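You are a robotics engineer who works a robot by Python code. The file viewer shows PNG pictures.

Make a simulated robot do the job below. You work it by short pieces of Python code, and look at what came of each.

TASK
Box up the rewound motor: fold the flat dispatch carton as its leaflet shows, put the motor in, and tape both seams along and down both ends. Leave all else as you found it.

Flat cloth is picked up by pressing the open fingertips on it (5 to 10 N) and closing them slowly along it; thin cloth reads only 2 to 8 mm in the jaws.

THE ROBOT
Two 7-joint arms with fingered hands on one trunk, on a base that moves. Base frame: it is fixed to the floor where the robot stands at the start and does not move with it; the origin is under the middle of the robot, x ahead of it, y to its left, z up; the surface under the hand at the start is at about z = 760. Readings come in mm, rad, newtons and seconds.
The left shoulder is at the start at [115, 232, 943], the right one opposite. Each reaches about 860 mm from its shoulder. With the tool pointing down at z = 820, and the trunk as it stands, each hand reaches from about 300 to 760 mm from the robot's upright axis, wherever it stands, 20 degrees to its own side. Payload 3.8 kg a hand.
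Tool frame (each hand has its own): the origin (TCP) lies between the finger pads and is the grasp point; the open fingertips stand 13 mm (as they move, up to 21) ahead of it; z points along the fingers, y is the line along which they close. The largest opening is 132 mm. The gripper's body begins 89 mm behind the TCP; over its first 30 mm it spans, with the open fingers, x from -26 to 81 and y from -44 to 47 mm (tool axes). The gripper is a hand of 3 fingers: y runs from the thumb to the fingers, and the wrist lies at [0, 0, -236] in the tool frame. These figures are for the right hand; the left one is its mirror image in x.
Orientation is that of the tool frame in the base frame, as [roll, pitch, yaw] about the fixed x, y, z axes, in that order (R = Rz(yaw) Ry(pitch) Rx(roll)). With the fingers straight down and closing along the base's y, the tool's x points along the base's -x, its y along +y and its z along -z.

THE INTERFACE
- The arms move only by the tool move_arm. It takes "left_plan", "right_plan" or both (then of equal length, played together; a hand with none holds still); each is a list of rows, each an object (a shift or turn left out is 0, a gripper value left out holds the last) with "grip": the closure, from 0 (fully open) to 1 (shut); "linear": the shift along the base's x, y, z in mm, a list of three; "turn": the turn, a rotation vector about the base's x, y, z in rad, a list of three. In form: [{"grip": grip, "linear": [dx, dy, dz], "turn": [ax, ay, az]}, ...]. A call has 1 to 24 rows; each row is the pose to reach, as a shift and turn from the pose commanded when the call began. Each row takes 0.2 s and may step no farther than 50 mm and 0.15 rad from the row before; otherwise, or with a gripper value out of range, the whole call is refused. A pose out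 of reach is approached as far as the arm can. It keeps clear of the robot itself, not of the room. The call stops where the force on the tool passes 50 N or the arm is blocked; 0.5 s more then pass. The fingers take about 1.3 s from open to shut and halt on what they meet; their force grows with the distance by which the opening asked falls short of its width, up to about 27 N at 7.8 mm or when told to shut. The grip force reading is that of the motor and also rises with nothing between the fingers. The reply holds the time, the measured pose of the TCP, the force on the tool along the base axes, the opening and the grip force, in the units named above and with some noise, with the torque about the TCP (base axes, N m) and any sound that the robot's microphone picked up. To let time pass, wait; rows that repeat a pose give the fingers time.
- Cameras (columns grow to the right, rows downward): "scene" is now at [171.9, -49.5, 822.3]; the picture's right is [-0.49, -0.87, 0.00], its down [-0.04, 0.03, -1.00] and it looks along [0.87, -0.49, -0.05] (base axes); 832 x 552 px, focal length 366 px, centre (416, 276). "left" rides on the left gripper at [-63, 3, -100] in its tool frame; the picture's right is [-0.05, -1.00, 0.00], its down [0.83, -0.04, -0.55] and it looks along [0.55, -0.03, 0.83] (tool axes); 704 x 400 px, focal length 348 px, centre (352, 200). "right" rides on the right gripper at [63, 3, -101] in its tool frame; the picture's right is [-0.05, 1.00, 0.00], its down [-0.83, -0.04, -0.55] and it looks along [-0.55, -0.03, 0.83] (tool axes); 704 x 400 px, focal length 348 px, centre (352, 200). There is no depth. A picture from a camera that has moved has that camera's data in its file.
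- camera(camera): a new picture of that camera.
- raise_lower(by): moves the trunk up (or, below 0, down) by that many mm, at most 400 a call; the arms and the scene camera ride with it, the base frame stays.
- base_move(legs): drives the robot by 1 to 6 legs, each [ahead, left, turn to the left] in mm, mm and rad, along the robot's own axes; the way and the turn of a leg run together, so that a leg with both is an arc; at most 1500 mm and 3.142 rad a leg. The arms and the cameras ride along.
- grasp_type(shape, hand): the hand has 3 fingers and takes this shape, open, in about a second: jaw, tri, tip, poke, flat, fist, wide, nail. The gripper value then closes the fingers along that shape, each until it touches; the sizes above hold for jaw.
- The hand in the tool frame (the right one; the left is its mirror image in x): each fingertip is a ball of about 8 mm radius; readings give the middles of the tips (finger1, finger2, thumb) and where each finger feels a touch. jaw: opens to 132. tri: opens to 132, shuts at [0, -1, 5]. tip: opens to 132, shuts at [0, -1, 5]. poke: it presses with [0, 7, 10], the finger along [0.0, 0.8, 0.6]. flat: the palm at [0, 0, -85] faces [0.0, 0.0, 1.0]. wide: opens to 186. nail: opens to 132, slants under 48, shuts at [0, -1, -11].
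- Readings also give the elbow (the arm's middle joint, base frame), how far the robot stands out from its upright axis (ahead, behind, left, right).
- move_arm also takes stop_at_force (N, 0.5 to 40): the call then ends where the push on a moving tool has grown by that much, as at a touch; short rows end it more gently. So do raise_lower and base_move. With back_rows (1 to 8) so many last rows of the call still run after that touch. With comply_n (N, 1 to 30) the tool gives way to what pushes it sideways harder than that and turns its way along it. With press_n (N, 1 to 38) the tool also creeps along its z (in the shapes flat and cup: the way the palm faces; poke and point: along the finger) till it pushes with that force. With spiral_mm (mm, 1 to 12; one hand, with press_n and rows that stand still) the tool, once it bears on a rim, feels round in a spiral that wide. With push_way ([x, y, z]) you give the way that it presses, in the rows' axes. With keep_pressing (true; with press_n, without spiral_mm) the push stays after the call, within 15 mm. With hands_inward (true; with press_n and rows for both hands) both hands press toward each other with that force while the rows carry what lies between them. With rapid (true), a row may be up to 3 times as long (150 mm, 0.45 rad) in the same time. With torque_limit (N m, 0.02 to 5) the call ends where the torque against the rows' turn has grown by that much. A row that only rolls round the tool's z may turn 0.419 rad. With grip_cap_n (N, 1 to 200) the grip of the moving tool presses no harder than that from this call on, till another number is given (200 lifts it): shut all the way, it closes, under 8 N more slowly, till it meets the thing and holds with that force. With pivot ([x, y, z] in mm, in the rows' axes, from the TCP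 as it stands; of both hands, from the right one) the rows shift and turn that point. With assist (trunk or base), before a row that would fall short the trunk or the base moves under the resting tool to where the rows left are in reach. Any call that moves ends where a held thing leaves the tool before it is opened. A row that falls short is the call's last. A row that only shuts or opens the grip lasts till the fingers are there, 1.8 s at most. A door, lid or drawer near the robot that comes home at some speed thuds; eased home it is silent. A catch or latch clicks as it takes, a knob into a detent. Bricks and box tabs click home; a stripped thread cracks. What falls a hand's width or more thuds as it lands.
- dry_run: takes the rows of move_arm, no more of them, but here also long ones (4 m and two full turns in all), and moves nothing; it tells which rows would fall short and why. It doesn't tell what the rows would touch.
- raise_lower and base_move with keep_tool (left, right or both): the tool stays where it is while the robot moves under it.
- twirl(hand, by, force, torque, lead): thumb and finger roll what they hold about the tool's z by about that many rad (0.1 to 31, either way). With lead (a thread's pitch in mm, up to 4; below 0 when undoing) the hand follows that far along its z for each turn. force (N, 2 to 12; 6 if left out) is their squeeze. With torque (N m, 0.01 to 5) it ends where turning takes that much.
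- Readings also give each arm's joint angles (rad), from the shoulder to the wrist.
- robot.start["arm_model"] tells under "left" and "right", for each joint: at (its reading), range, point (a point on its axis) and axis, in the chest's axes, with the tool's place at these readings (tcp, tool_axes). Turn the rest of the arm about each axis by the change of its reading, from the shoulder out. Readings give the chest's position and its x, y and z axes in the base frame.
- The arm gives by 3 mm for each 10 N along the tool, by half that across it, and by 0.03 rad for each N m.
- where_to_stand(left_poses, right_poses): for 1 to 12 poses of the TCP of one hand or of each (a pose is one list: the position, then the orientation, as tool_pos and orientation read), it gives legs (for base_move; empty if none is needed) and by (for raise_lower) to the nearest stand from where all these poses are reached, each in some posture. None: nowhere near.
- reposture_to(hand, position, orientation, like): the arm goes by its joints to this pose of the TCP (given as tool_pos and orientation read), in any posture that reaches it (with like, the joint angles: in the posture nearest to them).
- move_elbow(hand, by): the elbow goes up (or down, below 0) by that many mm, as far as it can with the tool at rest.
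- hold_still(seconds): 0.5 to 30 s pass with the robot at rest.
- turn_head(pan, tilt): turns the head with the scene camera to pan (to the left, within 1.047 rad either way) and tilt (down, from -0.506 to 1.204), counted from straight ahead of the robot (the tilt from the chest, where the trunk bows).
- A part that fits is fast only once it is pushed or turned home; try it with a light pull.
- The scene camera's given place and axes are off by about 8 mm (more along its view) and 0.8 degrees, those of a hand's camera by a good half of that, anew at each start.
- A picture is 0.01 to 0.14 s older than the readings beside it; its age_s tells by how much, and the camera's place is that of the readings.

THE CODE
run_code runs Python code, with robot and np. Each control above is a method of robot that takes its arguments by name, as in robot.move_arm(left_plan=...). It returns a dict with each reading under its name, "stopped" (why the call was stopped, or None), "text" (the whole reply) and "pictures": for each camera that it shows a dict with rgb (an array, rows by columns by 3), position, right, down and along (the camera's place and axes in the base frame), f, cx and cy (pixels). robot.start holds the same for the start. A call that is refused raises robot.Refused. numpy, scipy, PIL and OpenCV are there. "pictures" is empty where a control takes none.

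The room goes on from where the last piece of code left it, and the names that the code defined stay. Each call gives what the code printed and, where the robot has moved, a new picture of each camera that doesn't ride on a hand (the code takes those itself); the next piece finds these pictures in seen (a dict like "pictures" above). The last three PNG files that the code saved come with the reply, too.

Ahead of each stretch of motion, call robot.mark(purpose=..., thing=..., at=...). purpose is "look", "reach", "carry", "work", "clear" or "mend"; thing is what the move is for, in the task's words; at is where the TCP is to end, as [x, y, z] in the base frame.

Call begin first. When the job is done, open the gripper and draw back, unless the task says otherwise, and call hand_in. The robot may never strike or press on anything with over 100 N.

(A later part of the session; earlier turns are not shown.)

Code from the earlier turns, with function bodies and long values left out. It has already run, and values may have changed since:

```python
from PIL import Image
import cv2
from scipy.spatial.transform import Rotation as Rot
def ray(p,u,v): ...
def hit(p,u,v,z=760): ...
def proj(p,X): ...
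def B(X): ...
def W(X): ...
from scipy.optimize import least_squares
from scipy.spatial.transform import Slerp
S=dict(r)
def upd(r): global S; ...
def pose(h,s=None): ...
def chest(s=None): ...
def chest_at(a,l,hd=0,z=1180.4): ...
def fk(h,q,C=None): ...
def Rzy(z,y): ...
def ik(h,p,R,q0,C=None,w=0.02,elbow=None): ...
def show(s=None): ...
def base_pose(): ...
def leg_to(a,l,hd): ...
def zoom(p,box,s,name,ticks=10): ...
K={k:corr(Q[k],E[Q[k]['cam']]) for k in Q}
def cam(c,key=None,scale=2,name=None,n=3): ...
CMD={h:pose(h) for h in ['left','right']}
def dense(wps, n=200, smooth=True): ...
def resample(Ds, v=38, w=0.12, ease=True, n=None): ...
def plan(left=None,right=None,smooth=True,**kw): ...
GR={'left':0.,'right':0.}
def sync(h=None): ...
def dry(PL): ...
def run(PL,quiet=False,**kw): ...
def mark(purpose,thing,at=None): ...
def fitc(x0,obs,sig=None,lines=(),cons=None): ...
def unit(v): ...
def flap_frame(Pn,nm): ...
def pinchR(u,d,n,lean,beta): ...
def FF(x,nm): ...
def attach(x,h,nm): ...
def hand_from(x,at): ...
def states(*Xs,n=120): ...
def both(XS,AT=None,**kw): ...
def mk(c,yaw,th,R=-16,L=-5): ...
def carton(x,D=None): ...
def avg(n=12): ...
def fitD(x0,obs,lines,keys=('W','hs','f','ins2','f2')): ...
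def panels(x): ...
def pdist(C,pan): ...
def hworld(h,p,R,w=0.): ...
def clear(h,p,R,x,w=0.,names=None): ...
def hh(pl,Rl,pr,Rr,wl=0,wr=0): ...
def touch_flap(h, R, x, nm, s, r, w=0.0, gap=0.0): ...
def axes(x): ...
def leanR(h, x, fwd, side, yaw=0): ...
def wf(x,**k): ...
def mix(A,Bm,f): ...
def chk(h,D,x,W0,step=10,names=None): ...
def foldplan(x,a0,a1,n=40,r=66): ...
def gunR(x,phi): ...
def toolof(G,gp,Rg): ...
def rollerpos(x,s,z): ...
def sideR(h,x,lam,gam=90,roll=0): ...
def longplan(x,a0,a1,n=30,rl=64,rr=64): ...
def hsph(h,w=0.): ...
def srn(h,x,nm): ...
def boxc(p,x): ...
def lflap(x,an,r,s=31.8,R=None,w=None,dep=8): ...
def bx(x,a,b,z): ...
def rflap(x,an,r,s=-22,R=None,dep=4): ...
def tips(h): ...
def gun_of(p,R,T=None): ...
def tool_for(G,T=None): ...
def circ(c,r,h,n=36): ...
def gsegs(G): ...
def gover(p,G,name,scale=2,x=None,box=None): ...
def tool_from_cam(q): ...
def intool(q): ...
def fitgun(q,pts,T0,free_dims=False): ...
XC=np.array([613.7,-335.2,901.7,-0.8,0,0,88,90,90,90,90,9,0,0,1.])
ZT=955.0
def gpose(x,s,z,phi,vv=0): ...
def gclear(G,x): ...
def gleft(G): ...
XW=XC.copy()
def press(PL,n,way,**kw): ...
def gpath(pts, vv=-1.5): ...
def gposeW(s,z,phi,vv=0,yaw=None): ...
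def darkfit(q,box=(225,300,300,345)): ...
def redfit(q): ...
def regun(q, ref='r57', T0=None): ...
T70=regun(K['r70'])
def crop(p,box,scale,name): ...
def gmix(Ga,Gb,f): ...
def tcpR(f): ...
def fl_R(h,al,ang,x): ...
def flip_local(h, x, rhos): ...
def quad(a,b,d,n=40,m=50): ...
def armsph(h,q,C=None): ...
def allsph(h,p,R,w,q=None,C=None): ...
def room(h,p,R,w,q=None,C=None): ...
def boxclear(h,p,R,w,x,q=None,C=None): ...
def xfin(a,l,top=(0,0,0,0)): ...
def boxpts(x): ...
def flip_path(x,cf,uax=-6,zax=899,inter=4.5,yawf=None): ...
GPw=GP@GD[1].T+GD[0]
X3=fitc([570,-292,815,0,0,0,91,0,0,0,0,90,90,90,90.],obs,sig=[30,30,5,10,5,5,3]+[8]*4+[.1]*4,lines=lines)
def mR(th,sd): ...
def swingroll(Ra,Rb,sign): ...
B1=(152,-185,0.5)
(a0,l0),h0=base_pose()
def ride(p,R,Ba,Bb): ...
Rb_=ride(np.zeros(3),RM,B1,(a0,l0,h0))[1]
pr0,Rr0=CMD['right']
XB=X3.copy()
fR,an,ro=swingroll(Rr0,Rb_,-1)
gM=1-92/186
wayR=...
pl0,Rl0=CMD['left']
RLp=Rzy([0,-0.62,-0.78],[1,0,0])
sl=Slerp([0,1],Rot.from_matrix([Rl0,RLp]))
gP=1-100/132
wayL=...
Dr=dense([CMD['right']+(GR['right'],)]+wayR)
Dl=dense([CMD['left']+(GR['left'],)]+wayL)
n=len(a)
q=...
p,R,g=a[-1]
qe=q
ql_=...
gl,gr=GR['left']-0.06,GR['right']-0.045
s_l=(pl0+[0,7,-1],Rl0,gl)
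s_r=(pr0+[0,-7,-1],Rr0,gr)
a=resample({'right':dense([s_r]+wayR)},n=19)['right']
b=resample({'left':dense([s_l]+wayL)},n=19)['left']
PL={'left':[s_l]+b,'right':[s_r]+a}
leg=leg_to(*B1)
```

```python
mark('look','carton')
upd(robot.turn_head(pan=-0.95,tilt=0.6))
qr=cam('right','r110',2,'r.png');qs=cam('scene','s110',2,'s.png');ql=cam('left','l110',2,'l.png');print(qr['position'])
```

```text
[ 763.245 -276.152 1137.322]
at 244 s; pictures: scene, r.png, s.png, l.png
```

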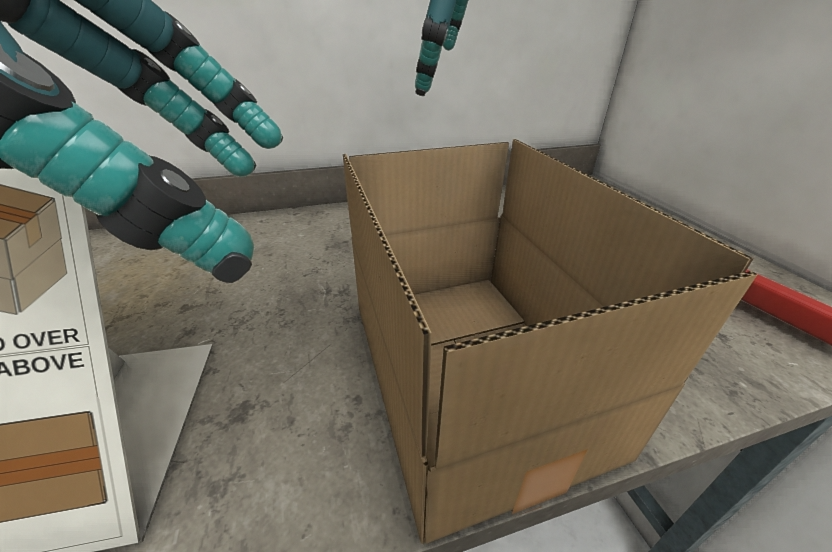

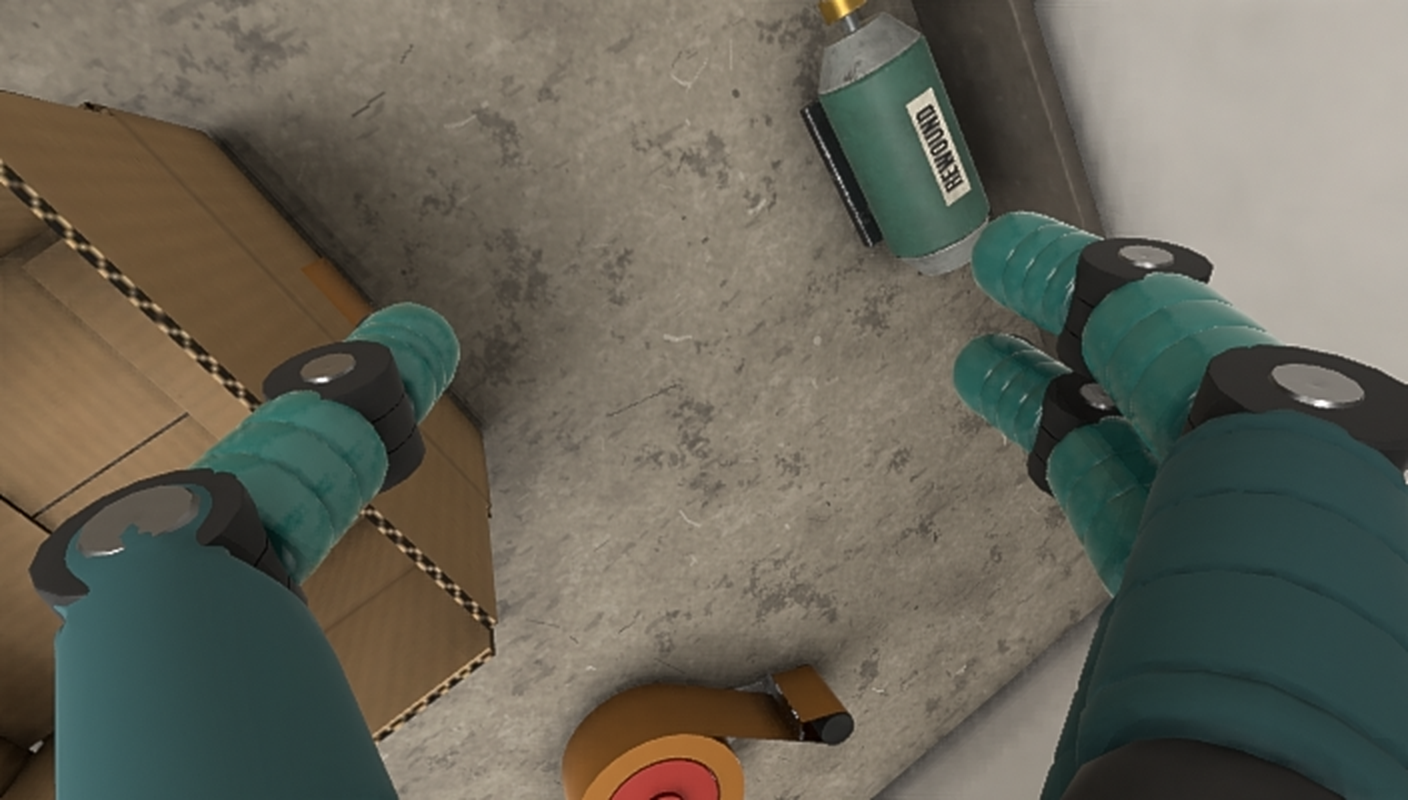

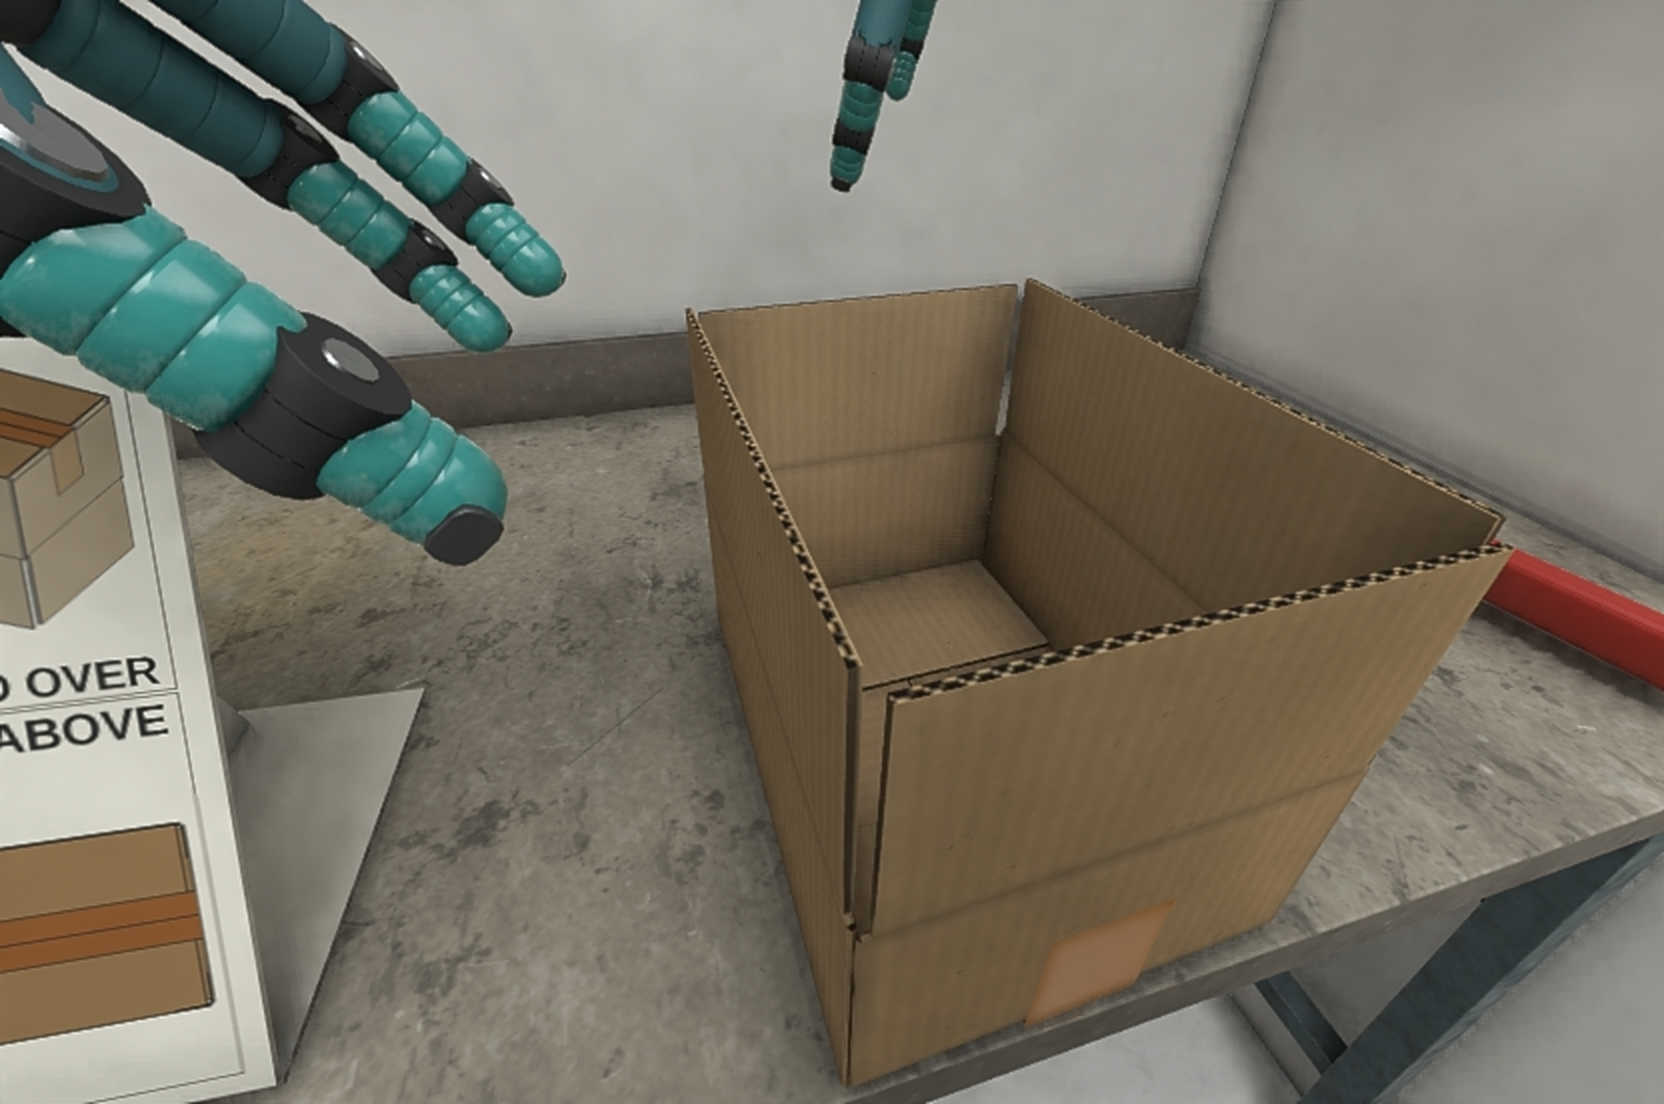

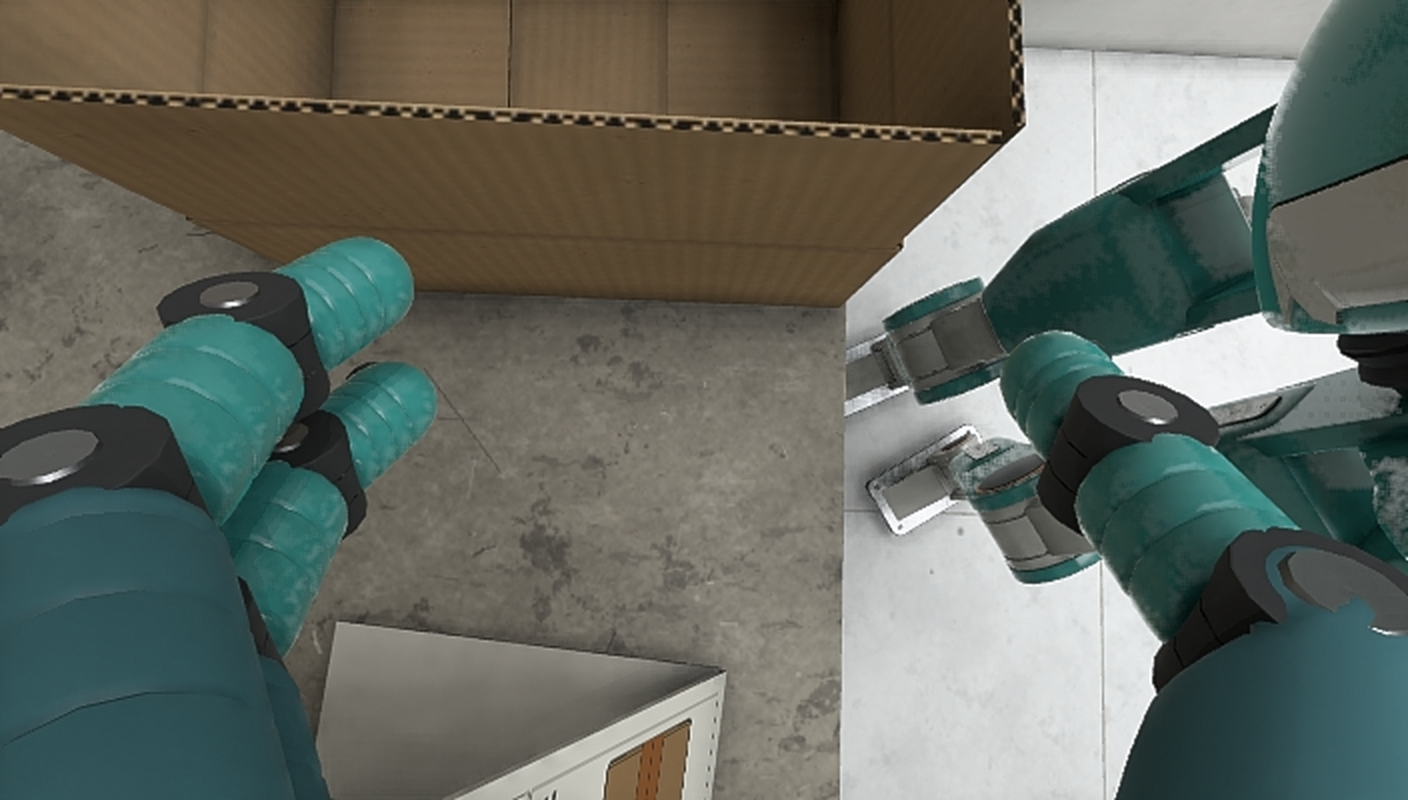

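```python
zoom(K['r110'],(380,0,520,150),7,'a.png');zoom(K['r104'],(435,290,565,380),8,'b.png');zoom(K['s5'],(350,175,450,235),12,'c.png')
```

```text
at 244 s; pictures: a.png, b.png, c.png
```

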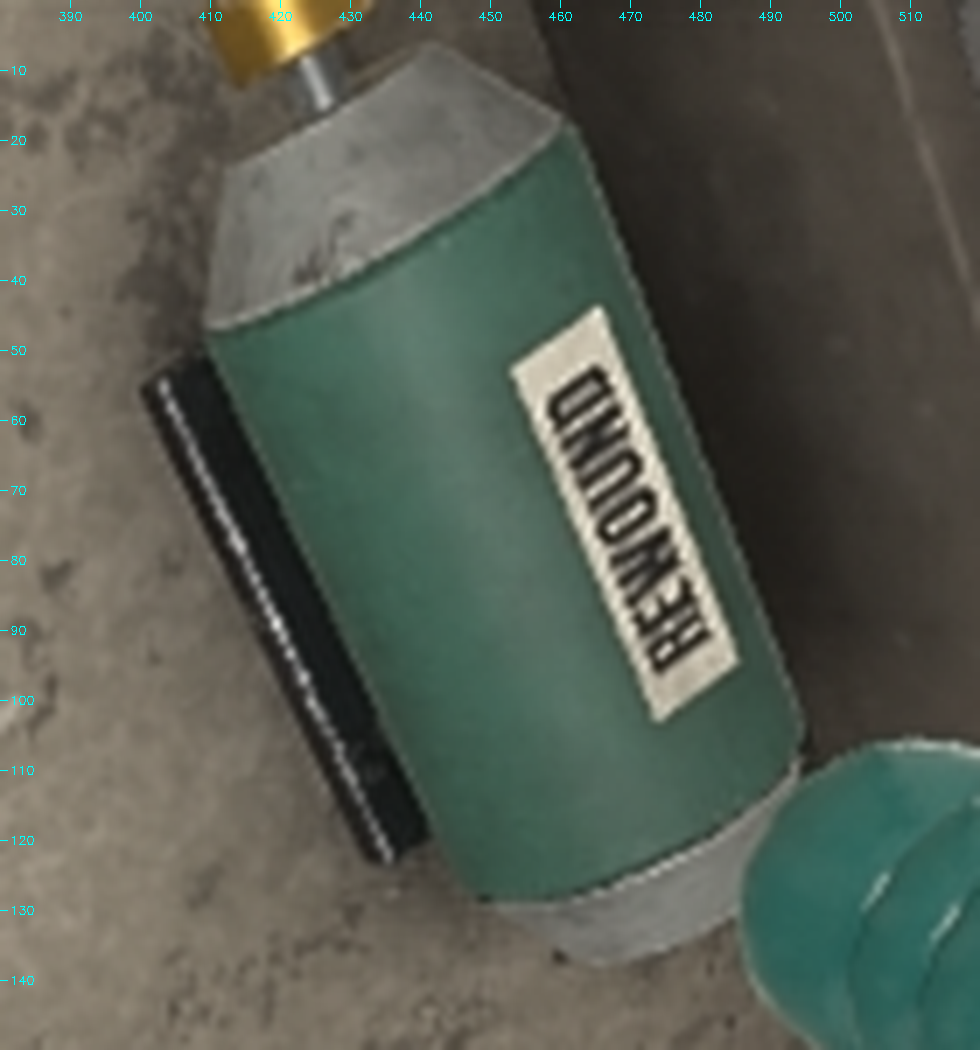

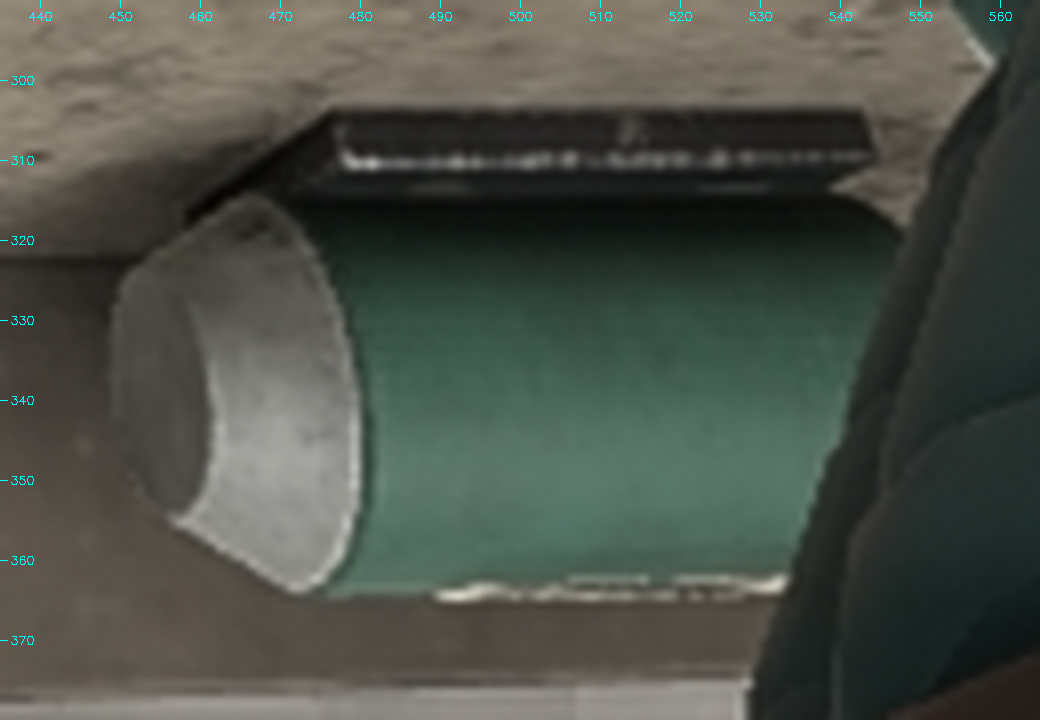

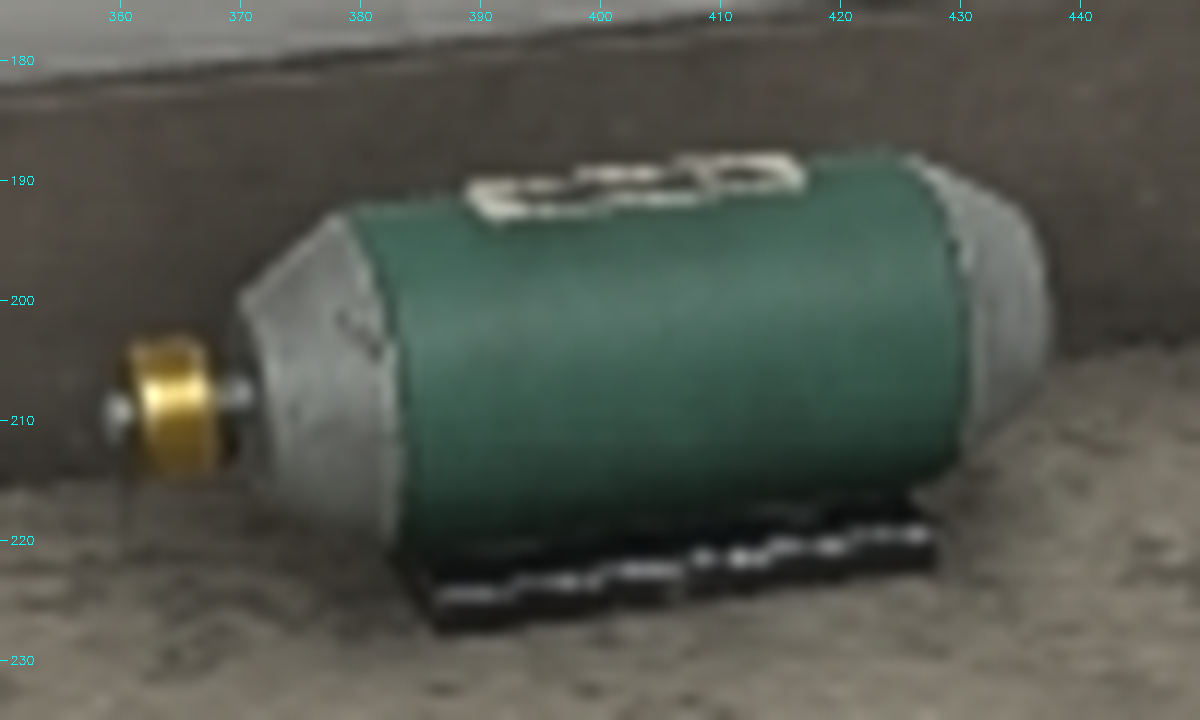

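```python
def zp(k,box,s,pts): return [(k,box[0]+x/s,box[1]+y/s) for x,y in pts]
A_=lambda pts:zp('r110',(380,0),7,pts);B_=lambda pts:zp('r104',(435,290),8,pts);C_=lambda pts:zp('s5',(350,175),12,pts)
sil=A_([(207,335),(330,605),(455,875),(580,135),(692,415),(800,700)])+B_([(310,598),(420,598),(780,590)])+C_([(360,207),(880,152)])
rimL=A_([(300,298),(420,242),(500,190)])+C_([(385,280),(402,400)])
rimR=A_([(560,902),(680,858),(770,795)])+B_([(345,300),(362,420),(348,540)])+C_([(965,270),(970,380)])
footL=A_([(140,388)])+B_([(862,110)])+C_([(435,632)]);footR=A_([(368,860)])+B_([(333,110)])+C_([(936,570)])
endR=B_([(162,392)]);endL=A_([(330,112)])
def mot(z):
    c=z[:3];ax=np.array([-np.sin(np.radians(z[3])),np.cos(np.radians(z[3])),0]);return c,ax,np.array([ax[1],-ax[0],0])
def fm(z):
    c,ax,fw=mot(z);Rr,hl,fl,fwid=z[4:8];o=[]
    W_={'r110':1,'r104':0.7,'s5':0.4}
    for k,u,v in sil: oo,d=ray(K[k],u,v);n=unit(np.cross(d,ax));o.append(W_[k]*(abs((oo-c)@n)-Rr))
    for L,sg in ((rimL,1),(rimR,-1)):
        for k,u,v in L:
            oo,d=ray(K[k],u,v);e=oo-c;e2=e-ax*(e@ax);d2=d-ax*(d@ax);a=d2@d2;b=e2@d2;disc=max(b*b-a*(e2@e2-Rr**2),0);t=(-b-np.sqrt(disc))/a;o.append(W_[k]*((e+t*d)@ax-sg*hl))
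    for L,sg in ((footL,1),(footR,-1)):
        for k,u,v in L:
            P=c+sg*fl*ax-fwid*fw;P[2]=760;oo,d=ray(K[k],u,v);d=unit(d);e=P-oo;o+=list(W_[k]*(e-d*(e@d)))
    return np.array(o)
s=least_squares(fm,[975,-378,796,0,30,50,44,27]);ZM=s.x;print(ZM.round(1),np.abs(s.fun).max().round(1),s.fun.round(1))
c,ax,fw=mot(ZM)
def onaxis(k,u,v):
    oo,d=ray(K[k],u,v);t=np.linalg.lstsq(np.c_[ax,-d],oo-c,rcond=None)[0];return round(t[0],1)
print('endR',onaxis(*endR[0]),'shaft tip',onaxis(*C_([(112,412)])[0]),'endL',onaxis(*C_([(238,393)])[0]))
```

```text
[ 975.9 -380.8  795.4    0.7   28.9   49.5   44.2   27.9] 0.7 [-0.2  0.1  0.1 -0.4  0.2  0.1  0.1  0.4  0.5 -0.3 -0.4  0.6 -0.4 -0.3 -0.3  0.  -0.2 -0.2  0.4  0.5 -0.3 -0.7  0.1  0.3  0.2  0.1  0.1 -0.  -0.2 -0.7 -0.3
 -0.4 -0.4 -0.   0.2 -0.1  0.  -0.4 -0.7 -0.  -0.1  0.1]
endR -67.1 shaft tip 91.2 endL 69.9
at 244 s; pictures: none, as the robot has not moved
```

```python
o2=[('Ltf0',690,311),('Ltf1',853,661),('Ftf1',698,315),('Ftf0',1016,286),('Rtf1',1028,279),('Rtf0',1500,517),('Ntf0',891,697),('Ntf1',1511,546),('Lbw1o',847,1087),('Rbw0o',1271,921),('Ltw1o',847,917)]
obs=[('s110',k,u/2,v/2) for k,u,v in o2]+[('l110',k,u/2,v/2) for k,u,v in [('Ltf1',1002,136),('Ntf0',1018,125),('Lbw1o',840,306),('Ltw1o',903,246),('Ltw0o',186,218)]]+[('r110',k,u/2,v/2) for k,u,v in [('Ftf0',493,622),('Rtf1',493,651),('Ltw0o',88,104),('Lbw0o',210,131),('Rbw1o',483,428)]]
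lines=[('l110','Ltf0','Ltf1',0,46),('r110','Ftf0','Ftf1',0,83),('r110','Rtf0','Rtf1',190,367)]
XB=fitc([566,-292,814.5,0,0,0,91,0,0,0,0,90,90,90,90.],obs,sig=[30,30,2,10,.5,.5,3]+[8]*4+[.1]*4,lines=lines)
cM,axM,fwM=mot(ZM)
def mRa(th,sd,yaw): return Rot.from_euler('z',yaw,degrees=True).as_matrix()@mR(th,sd)
for th in (21,23,25):
    R=mRa(th,2,ZM[3]);q,e=ik('right',cM-3.5*R[:,2],R,np.array([1.3,.8,-0.5,.8,1.2,-1.2,.5]));print(th,q.round(2),round(e,1),boxclear('right',cM-3.5*R[:,2],R,80,XB,q))
```

```text
fit [ 564.8 -293.5  812.5    0.2    0.4   -0.1   92.4   -0.8   -0.6   -1.5   -3.2   90.    90.    90.    90. ] res [-1.  -1.  -1.9  1.5  0.4 -0.4  0.5 -0.4  0.3 -0.1  0.2 -2.  -1.5  2.   0.5 -0.7 -1.7 -0.5 -3.  -0.6  0.8  2.5 -5.3 -2.  -1.2 -2.5 -1.8 -1.8 -3.8 -2.1  3.1
 -3.5  0.3  1.  -0.1 -0.9 -2.2 -0.3 -6.8  0.8 -3.2  4.5  2.  -0.5  0. ]
21 [ 1.18  0.79 -0.77  0.19  1.26 -0.95  0.06] 1.4 ('Rt', 66)
23 [ 1.06  0.85 -0.62  0.43  1.09 -0.98  0.2 ] 0.0 ('Rt', 57)
25 [ 1.    0.89 -0.62  0.56  1.06 -0.97  0.29] 0.0 ('Rt', 53)
at 244 s; pictures: none, as the robot has not moved
```

```python
RM=mRa(24,2,ZM[3]);pM=cM-3.5*RM[:,2];gM=1-82/186
p1,R1=CMD['right'];sr=Slerp([0,1],Rot.from_matrix([R1,RM]))
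preM=pM-62*RM[:,2]
wayR=[(np.array([885,-362,955.]),sr(0.7).as_matrix(),gM),(preM,RM,gM)]
PL=plan(right=wayR,v=36,w=0.12)
r=dry({'right':PL['right']+[(pM,RM,gM)]})
if 'every row' in r['text']:
    mark('reach','motor',pM);run(PL)
    qr=cam('right','r111',2,False)
    def mover(p,z,name,scale=2):
        c,ax,fw=mot(z);ex=[]
        for s_,r_ in ((-67.5,17),(-z[5],z[4]),(z[5],z[4]),(68,17)):
            P=[c+s_*ax+r_*(np.cos(t)*fw+np.sin(t)*np.array([0,0,1.])) for t in np.linspace(0,2*np.pi,9)]
            P=[c+s_*ax+r_*(np.cos(t)*fw+np.sin(t)*np.array([0,0,1.])) for t in np.linspace(0,2*np.pi,60)];ex+=P
        ex+=[c+s_*ax for s_ in np.linspace(68,91.5,8)]
        im=np.array(Image.fromarray(p['rgb']).resize((p['rgb'].shape[1]*scale,p['rgb'].shape[0]*scale),Image.LANCZOS))
        for uv in proj(p,np.array(ex)): cv2.circle(im,(int(uv[0]*scale),int(uv[1]*scale)),1,(255,255,0),-1)
        Image.fromarray(im).save(name)
    mover(qr,ZM,'r.png')
```

```text
DRY 10 rows: every row is in reach
right fingertips at the last pose, as now bent (base frame): [[828.0, -707.0, 817.0], [821.0, -730.0, 816.0], [731.0, -685.0, 773.0]]
t 245.9 stopped: None
left p [ 504.1 -134.5 1002.7] z [ 0.   -0.62 -0.78] y [1. 0. 0.] F [-0.5 -0.3  0.1] T [ 0.    0.   -0.02] w 98.4 gf 0.2
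   q [ 1.32  0.44 -0.9   1.74  1.68 -1.37  0.93] elbow [ 308.  218. 1099.]
right p [ 951.8 -382.7  856.7] z [ 0.41  0.04 -0.91] y [0.91 0.01 0.41] F [-0.6 -0.  -0.1] T [ 0.01 -0.01  0.02] w 82.1 gf 0.0
   q [ 0.98  1.12 -0.81  0.95  1.21 -1.06  0.52] elbow [ 580. -506. 1113.]
  >> right joints allow a turn about the tool's z of: [2.618, -3.491]
  >> stops so far: 1
at 246 s; pictures: scene, r.png
```

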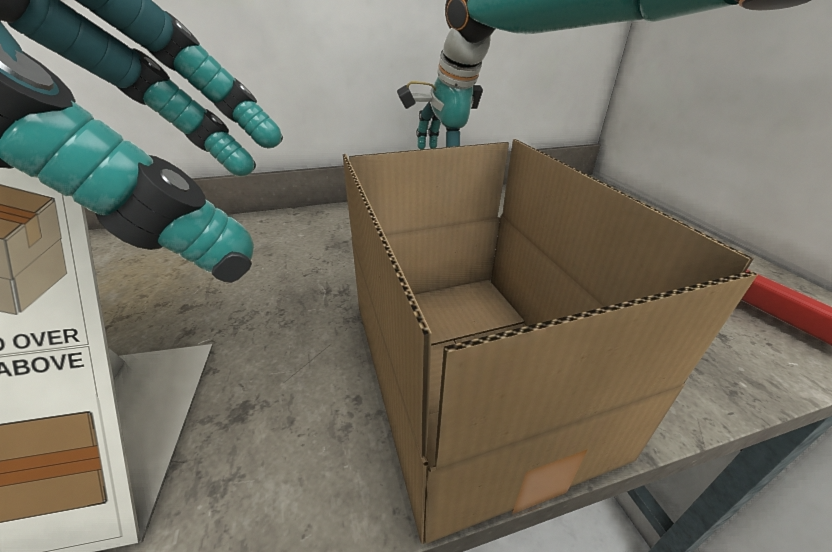

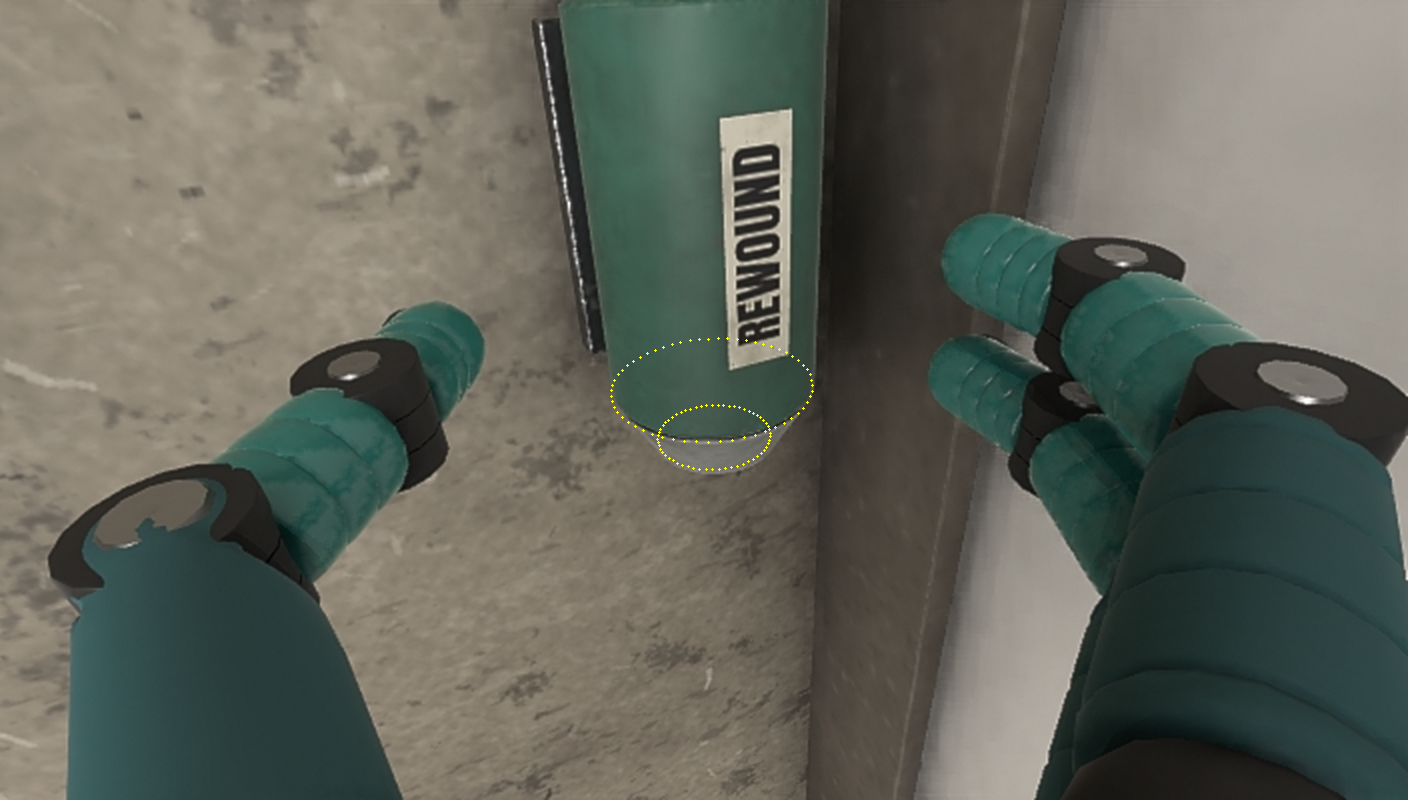

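```python
rail=hit(qr,408,300)[0];print(rail,hit(qr,417,20))
A,r=hworld('right',pM,RM,82);print((A[:,0]+r).max(),(A[:,2]-r).min())
if rail>(A[:,0]+r).max()+4:
    mark('reach','motor',pM)
    run(plan(right=[(pM,RM,gM)],v=20),quiet=True);print(S['stopped'],pose('right')[0].round(1),B(S['right_force']).round(1),S.get('right_touch'))
    run({'right':[(pM,RM,1)]})
    qr=cam('right','r112',2,False);mover(qr,ZM,'r.png')
```

```text
1041.2814698664586 [1035.418 -347.335  760.   ]
1030.9176134310937 763.2358894843755
None [ 975.8 -379.5  799.4] [ 0.4 -0.  -0.3] None
t 249.2 stopped: None
left p [ 504.2 -134.7 1002.5] z [ 0.   -0.62 -0.78] y [1. 0. 0.] F [ 0.3 -0.1  0. ] T [ 0.02 -0.03  0.03] w 98.4 gf 0.1
   q [ 1.32  0.44 -0.9   1.74  1.68 -1.37  0.93] elbow [ 308.  218. 1099.]
right p [ 975.8 -380.6  799.5] z [ 0.41  0.04 -0.91] y [0.91 0.01 0.41] F [0.4 0.3 0.4] T [ 0.   -0.04 -0.03] w 52.0 gf 27.2
   q [ 1.06  0.9  -0.8   0.5   1.22 -0.93  0.26] elbow [ 593. -438. 1088.]
  >> left_mean force: [0.0, -0.01, -0.11]
  >> right_mean force: [0.29, -0.06, 0.11]
  >> right_touch: [[11.9, 29.1, 5.4], [-10.6, 28.4, 5.3], [0.1, -28.9, 2.6]]
  >> right joints allow a turn about the tool's z of: [2.793, -3.316]
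  >> stops so far: 1
at 249 s; pictures: scene, r.png
```

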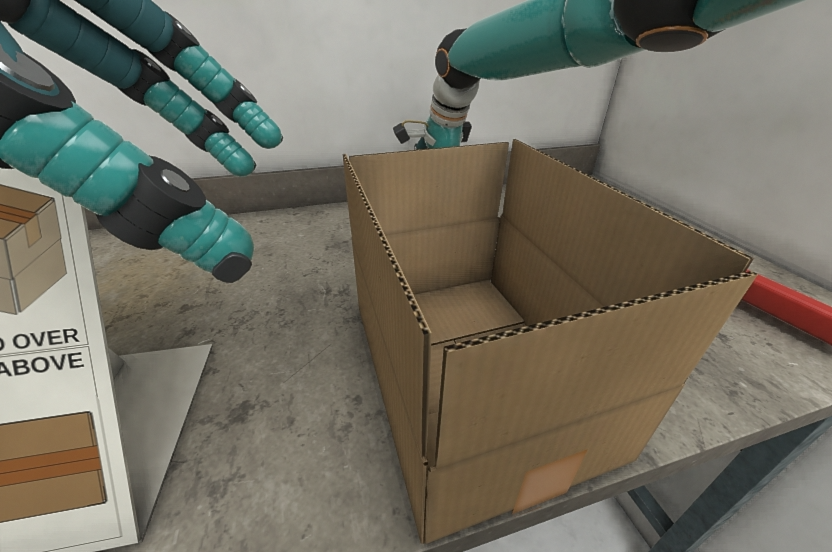

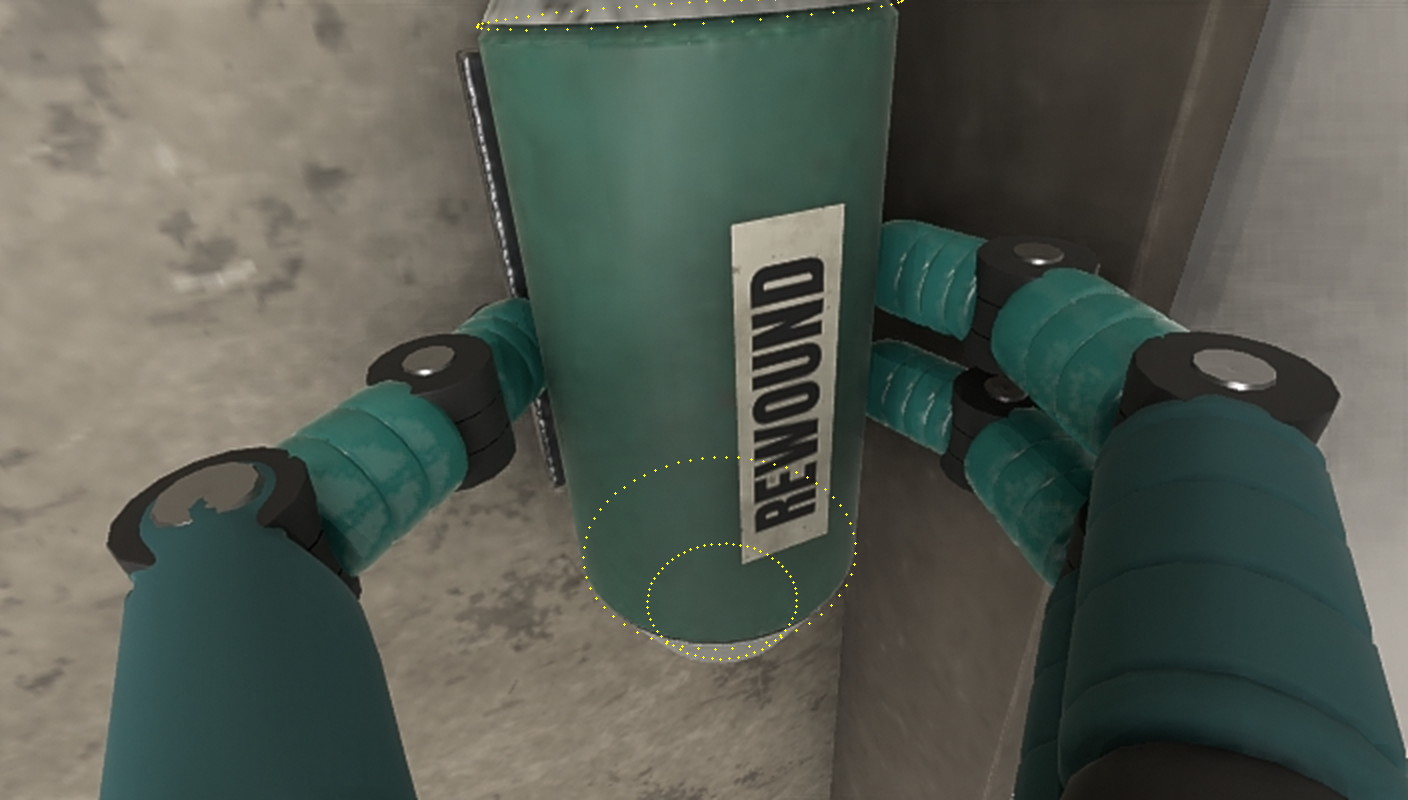

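```python
pG,RG=pose('right');MT=(RG.T@(cM-pG),RG.T@axM,RG.T@fwM);print(MT)
XB[2]=813.5;u_,v_,k_=axes(XB)
endyaw=XB[3]+(XB[6]-90)
Rput=mRa(24,2,XB[3]+1.0);cPut=bx(XB,4,-12,795.4+4)
pPut=cPut-Rput@MT[0];print(pPut)
def mpts(p,R):
    c=p+R@MT[0];ax=R@MT[1];fw=R@MT[2];up=np.cross(fw,ax);t=np.linspace(0,2*np.pi,24)[:,None]
    P=[c+s_*ax+r_*(np.cos(t)*fw+np.sin(t)*up) for s_,r_ in ((-67.5,17),(-49.5,29),(0,29),(49.5,29),(68,17),(76,12),(87,12),(91.5,3))]
    P.append(np.array([c+s_*ax+f_*fw-35.4*up for s_ in (-44,0,44) for f_ in (-28,28)]));return np.vstack(P)
def mclear(p,R,x):
    P=mpts(p,R);d={k:float((pdist(P,v)-1.8).min()) for k,v in panels(x).items() if k[1]!='b'};k=min(d,key=d.get);return k,round(d[k],1)
way=[(pM+[-8,0,45],RM,1),(np.array([880,-360,950.]),RM,1),(np.array([740,-325,1018.]),Rput,1),(pPut+[25,0,212],Rput,1),(pPut+[0,0,165],Rput,1),(pPut,Rput,1)]
PL=plan(right=way,v=40)
q=np.array(S['right_joint angles'])
for p,R,g in PL['right']:
    q,e=ik('right',p,R,q);print(p.round(),q.round(2),round(e,1),fk('right',q)[2][3].round(),boxclear('right',p,R,52,XB,q),mclear(p,R,XB),room('right',p,R,52,q)['wall'],hh(*pose('left'),p,R,98,52))
r=dry(PL)
```

```text
(array([-0.322, -1.566,  3.748]), array([0.999, 0.002, 0.035]), array([-0.016,  0.913,  0.407]))
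[ 568.785 -305.271  803.469]
[ 972. -381.  818.] [ 1.04  0.96 -0.8   0.63  1.21 -0.98  0.34] 0.0 [ 591. -455. 1095.] ('Rt', 72) ('Rw', 243.4) 310 348.2
[ 964. -381.  850.] [ 1.02  1.06 -0.8   0.81  1.2  -1.05  0.44] 0.0 [ 587. -482. 1109.] ('Rt', 96) ('Rw', 235.4) 283 345.9
[ 946. -377.  884.] [ 0.99  1.16 -0.78  1.03  1.2  -1.13  0.56] 0.0 [ 580. -512. 1125.] ('Rt', 122) ('Ft', 216.7) 253 335.4
[ 921. -371.  914.] [ 0.97  1.26 -0.77  1.23  1.2  -1.19  0.68] 0.0 [ 571. -537. 1141.] ('Ft', 138) ('Ft', 191.6) 228 320.6
[ 893. -363.  940.] [ 0.95  1.34 -0.75  1.41  1.22 -1.25  0.79] 0.0 [ 561. -556. 1157.] ('Ft', 111) ('Ft', 163.5) 209 301.1
[ 863. -356.  963.] [ 0.93  1.41 -0.72  1.57  1.24 -1.29  0.88] 0.0 [ 552. -573. 1173.] ('Ft', 86) ('Ft', 133.5) 192 273.6
[ 832. -347.  984.] [ 0.92  1.48 -0.7   1.72  1.26 -1.34  0.98] 0.0 [ 543. -585. 1189.] ('Ft', 70) ('Ft', 103.3) 180 247.3
[ 799. -338. 1003.] [ 0.92  1.54 -0.67  1.86  1.29 -1.38  1.07] 0.0 [ 534. -595. 1203.] ('Ft', 61) ('Ft', 70.8) 170 221.6
[ 763. -330. 1015.] [ 0.91  1.59 -0.64  2.    1.32 -1.41  1.17] 0.0 [ 526. -603. 1216.] ('Ft', 49) ('Ft', 42.3) 162 195.4
[ 725. -322. 1018.] [ 0.9   1.64 -0.63  2.14  1.33 -1.43  1.29] 0.0 [ 518. -610. 1226.] ('Ft', 37) ('Ft', 26.6) 155 168.1
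[ 686. -316. 1018.] [ 0.85  1.65 -0.56  2.28  1.34 -1.46  1.4 ] 0.0 [ 512. -615. 1228.] ('Ft', 51) ('Ft', 30.5) 150 144.1
[ 648. -310. 1017.] [ 0.73  1.59 -0.38  2.4   1.33 -1.58  1.5 ] 0.0 [ 514. -616. 1207.] ('Ft', 64) ('Ft', 32.4) 149 126.0
[ 609. -306. 1016.] [ 0.61  1.26 -0.09  2.48  1.27 -1.98  1.51] 6.7 [ 532. -585. 1109.] ('Ft', 79) ('Rt', 38.4) 180 103.0
[ 578. -305.  999.] [ 0.63  1.25 -0.16  2.48  1.32 -1.98  1.56] 28.0 [ 535. -580. 1107.] ('Rt', 73) ('Rt', 23.7) 185 94.9
[ 569. -305.  961.] [ 0.53  1.16 -0.2   2.48  1.18 -1.98  1.53] 34.9 [ 524. -578. 1072.] ('Rt', 60) ('Rt', 9.5) 187 91.9
[ 569. -305.  922.] [ 0.41  1.05 -0.21  2.48  0.96 -1.98  1.44] 32.0 [ 499. -577. 1027.] ('Nt', 53) ('Rt', 8.9) 188 79.0
[ 569. -305.  883.] [ 0.26  0.89 -0.21  2.48  0.7  -1.98  1.3 ] 24.0 [ 455. -571.  974.] ('Lt', 33) ('Rt', 8.4) 194 78.3
[ 569. -305.  844.] [ 0.07  0.57 -0.12  2.48  0.32 -1.98  0.96] 10.1 [ 369. -538.  903.] ('Rt', -4) ('Rw', 8.3) 227 90.8
[ 569. -305.  817.] [-0.02  0.56 -0.16  2.47  0.24 -1.86  0.95] 0.0 [ 342. -550.  902.] ('Rt', -11) ('Rw', 8.4) 215 105.8
[ 569. -305.  803.] [-0.04  0.56 -0.18  2.44  0.22 -1.81  0.94] 0.0 [ 335. -553.  901.] ('Rt', -14) ('Rw', 8.4) 212 114.6
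DRY 20 rows: right hand would fall short: row 14, 15, 16, 17, 18, 19, 20 (row 14: joint 4, 6 at its end (1 is at the shoulder); short by 37.0 mm and 0.0 rad; another posture of the arm reaches the last pose; with assist the robot looks for a place from which the rows are in reach)
right fingertips at the last pose, as now bent (base frame): [[459.0, -487.0, 814.0], [452.0, -509.0, 813.0], [396.0, -477.0, 786.0]]
at 249 s; pictures: scene
```

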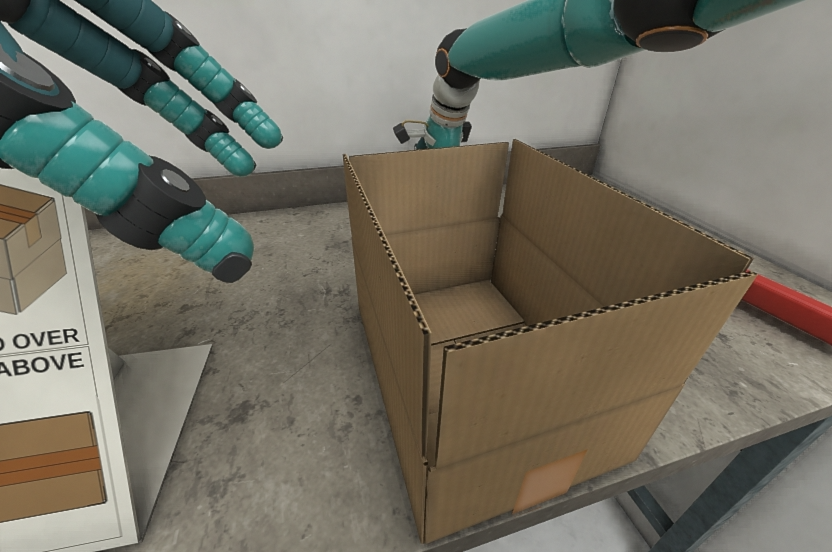

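```python
XC1,XW1,ZT1=XC.copy(),XW.copy(),ZT
def gpose2(x,s,z,phi,vv=0,yaw=None):
    xx=x.copy();xx[3]=x[3]+(x[6]-90) if yaw is None else yaw
    return bx(x,s,vv,z),gunR(xx,phi)
for Bc in ((110,-140,0.05),(130,-140,0.05),(110,-130,0.15),(90,-120,0.25),(130,-170,0.05)):
    Cb=chest_at(*Bc);o=[]
    for z in (812,874):
        p,R=tool_for(gpose2(XB,146,z,10),T70);q,e=ik('right',p,R,np.array([.9,.9,-.4,.8,1.8,-1.3,.3]),Cb);o.append((q[3].round(2),q[5].round(2),round(e)))
    q=np.array([.9,1.5,-.6,2,1.3,-1.4,1.2]);o2_=[]
    for dz in (212,160,100,50,0):
        q,e=ik('right',pPut+[0,0,dz],Rput,q,Cb);o2_.append((q[3].round(2),q[5].round(2),round(e),boxclear('right',pPut+[0,0,dz],Rput,52,XB,q,Cb)[1]))
    x=xfin(XB[0],XB[1],(0,90,0,90));R=sideR('left',x,52);p=touch_flap('left',R,x,'Lt',10,55,104);ql_,e=ik('left',p,R,np.array(S['left_joint angles']),Cb)
    print(Bc,'far wall',[tuple(map(float,e_)) for e_ in o],'put',[tuple(map(float,e_)) for e_ in o2_],'left',ql_.round(2),round(e))
```

```text
(110, -140, 0.05) far wall [(0.19, -1.54, 6.0), (0.42, -1.59, 0.0)] put [(2.2, -1.61, 0.0, 79.0), (2.21, -1.54, 0.0, 60.0), (2.18, -1.46, 0.0, 46.0), (2.13, -1.39, 0.0, 24.0), (2.05, -1.31, 0.0, 11.0)] left [ 0.98  0.61 -0.8   1.68  1.57 -1.04  0.88] 0
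(130, -140, 0.05) far wall [(0.52, -1.53, 0.0), (0.73, -1.52, 0.0)] put [(2.27, -1.64, 0.0, 79.0), (2.28, -1.57, 0.0, 60.0), (2.25, -1.49, 0.0, 46.0), (2.2, -1.41, 0.0, 24.0), (2.12, -1.34, 0.0, 11.0)] left [ 0.95  0.63 -0.8   1.77  1.53 -1.03  0.93] 0
(110, -130, 0.15) far wall [(0.51, -1.55, 0.0), (0.72, -1.54, 0.0)] put [(2.29, -1.63, 0.0, 79.0), (2.3, -1.56, 0.0, 60.0), (2.27, -1.47, 0.0, 46.0), (2.21, -1.4, 0.0, 24.0), (2.13, -1.32, 0.0, 11.0)] left [ 1.07  0.49 -0.87  1.57  1.6  -1.05  0.82] 0
(90, -120, 0.25) far wall [(0.47, -1.57, 0.0), (0.7, -1.56, 0.0)] put [(2.3, -1.58, 0.0, 79.0), (2.31, -1.5, 0.0, 60.0), (2.28, -1.42, 0.0, 46.0), (2.23, -1.36, 0.0, 24.0), (2.15, -1.28, 0.0, 11.0)] left [ 1.18  0.32 -0.91  1.34  1.67 -1.07  0.68] 0
(130, -170, 0.05) far wall [(0.62, -1.46, 0.0), (0.8, -1.46, 0.0)] put [(2.25, -1.64, 0.0, 79.0), (2.26, -1.57, 0.0, 60.0), (2.23, -1.5, 0.0, 46.0), (2.17, -1.43, 0.0, 24.0), (2.09, -1.35, 0.0, 11.0)] left [ 0.9   0.68 -0.74  1.79  1.57 -1.07  0.88] 0
at 249 s; pictures: none, as the robot has not moved
```

```python
mark('carry','motor',pM+[-5,0,30])
run(plan(right=[(pM+[-5,0,30],RM,1)],v=12))
qr=cam('right','r113',2,False)
p,R=pose('right');c_=p+R@MT[0];ax_=R@MT[1];Z_=ZM.copy();Z_[:3]=c_;mover(qr,Z_,'r.png')
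```

```text
t 250.6 stopped: None
left p [ 505.9 -132.5 1002.4] z [ 0.   -0.62 -0.78] y [1. 0. 0.] F [ 0.2 -0.   0. ] T [-0.04  0.01 -0.02] w 98.4 gf 0.1
   q [ 1.32  0.44 -0.9   1.74  1.68 -1.37  0.93] elbow [ 308.  218. 1095.]
right p [ 971.  -380.9  830.3] z [ 0.41  0.04 -0.91] y [0.91 0.01 0.41] F [ -0.1   0.3 -11. ] T [0.02 0.01 0.02] w 50.4 gf 26.5
   q [ 1.03  1.   -0.79  0.71  1.2  -1.01  0.38] elbow [ 592. -468. 1098.]
  >> right_touch: [[10.4, 25.7, 4.8], [-11.9, 27.0, 6.6], [0.0, -31.1, 5.4]]
  >> right joints allow a turn about the tool's z of: [2.618, -3.316]
  >> stops so far: 1
at 251 s; pictures: scene, r.png
```

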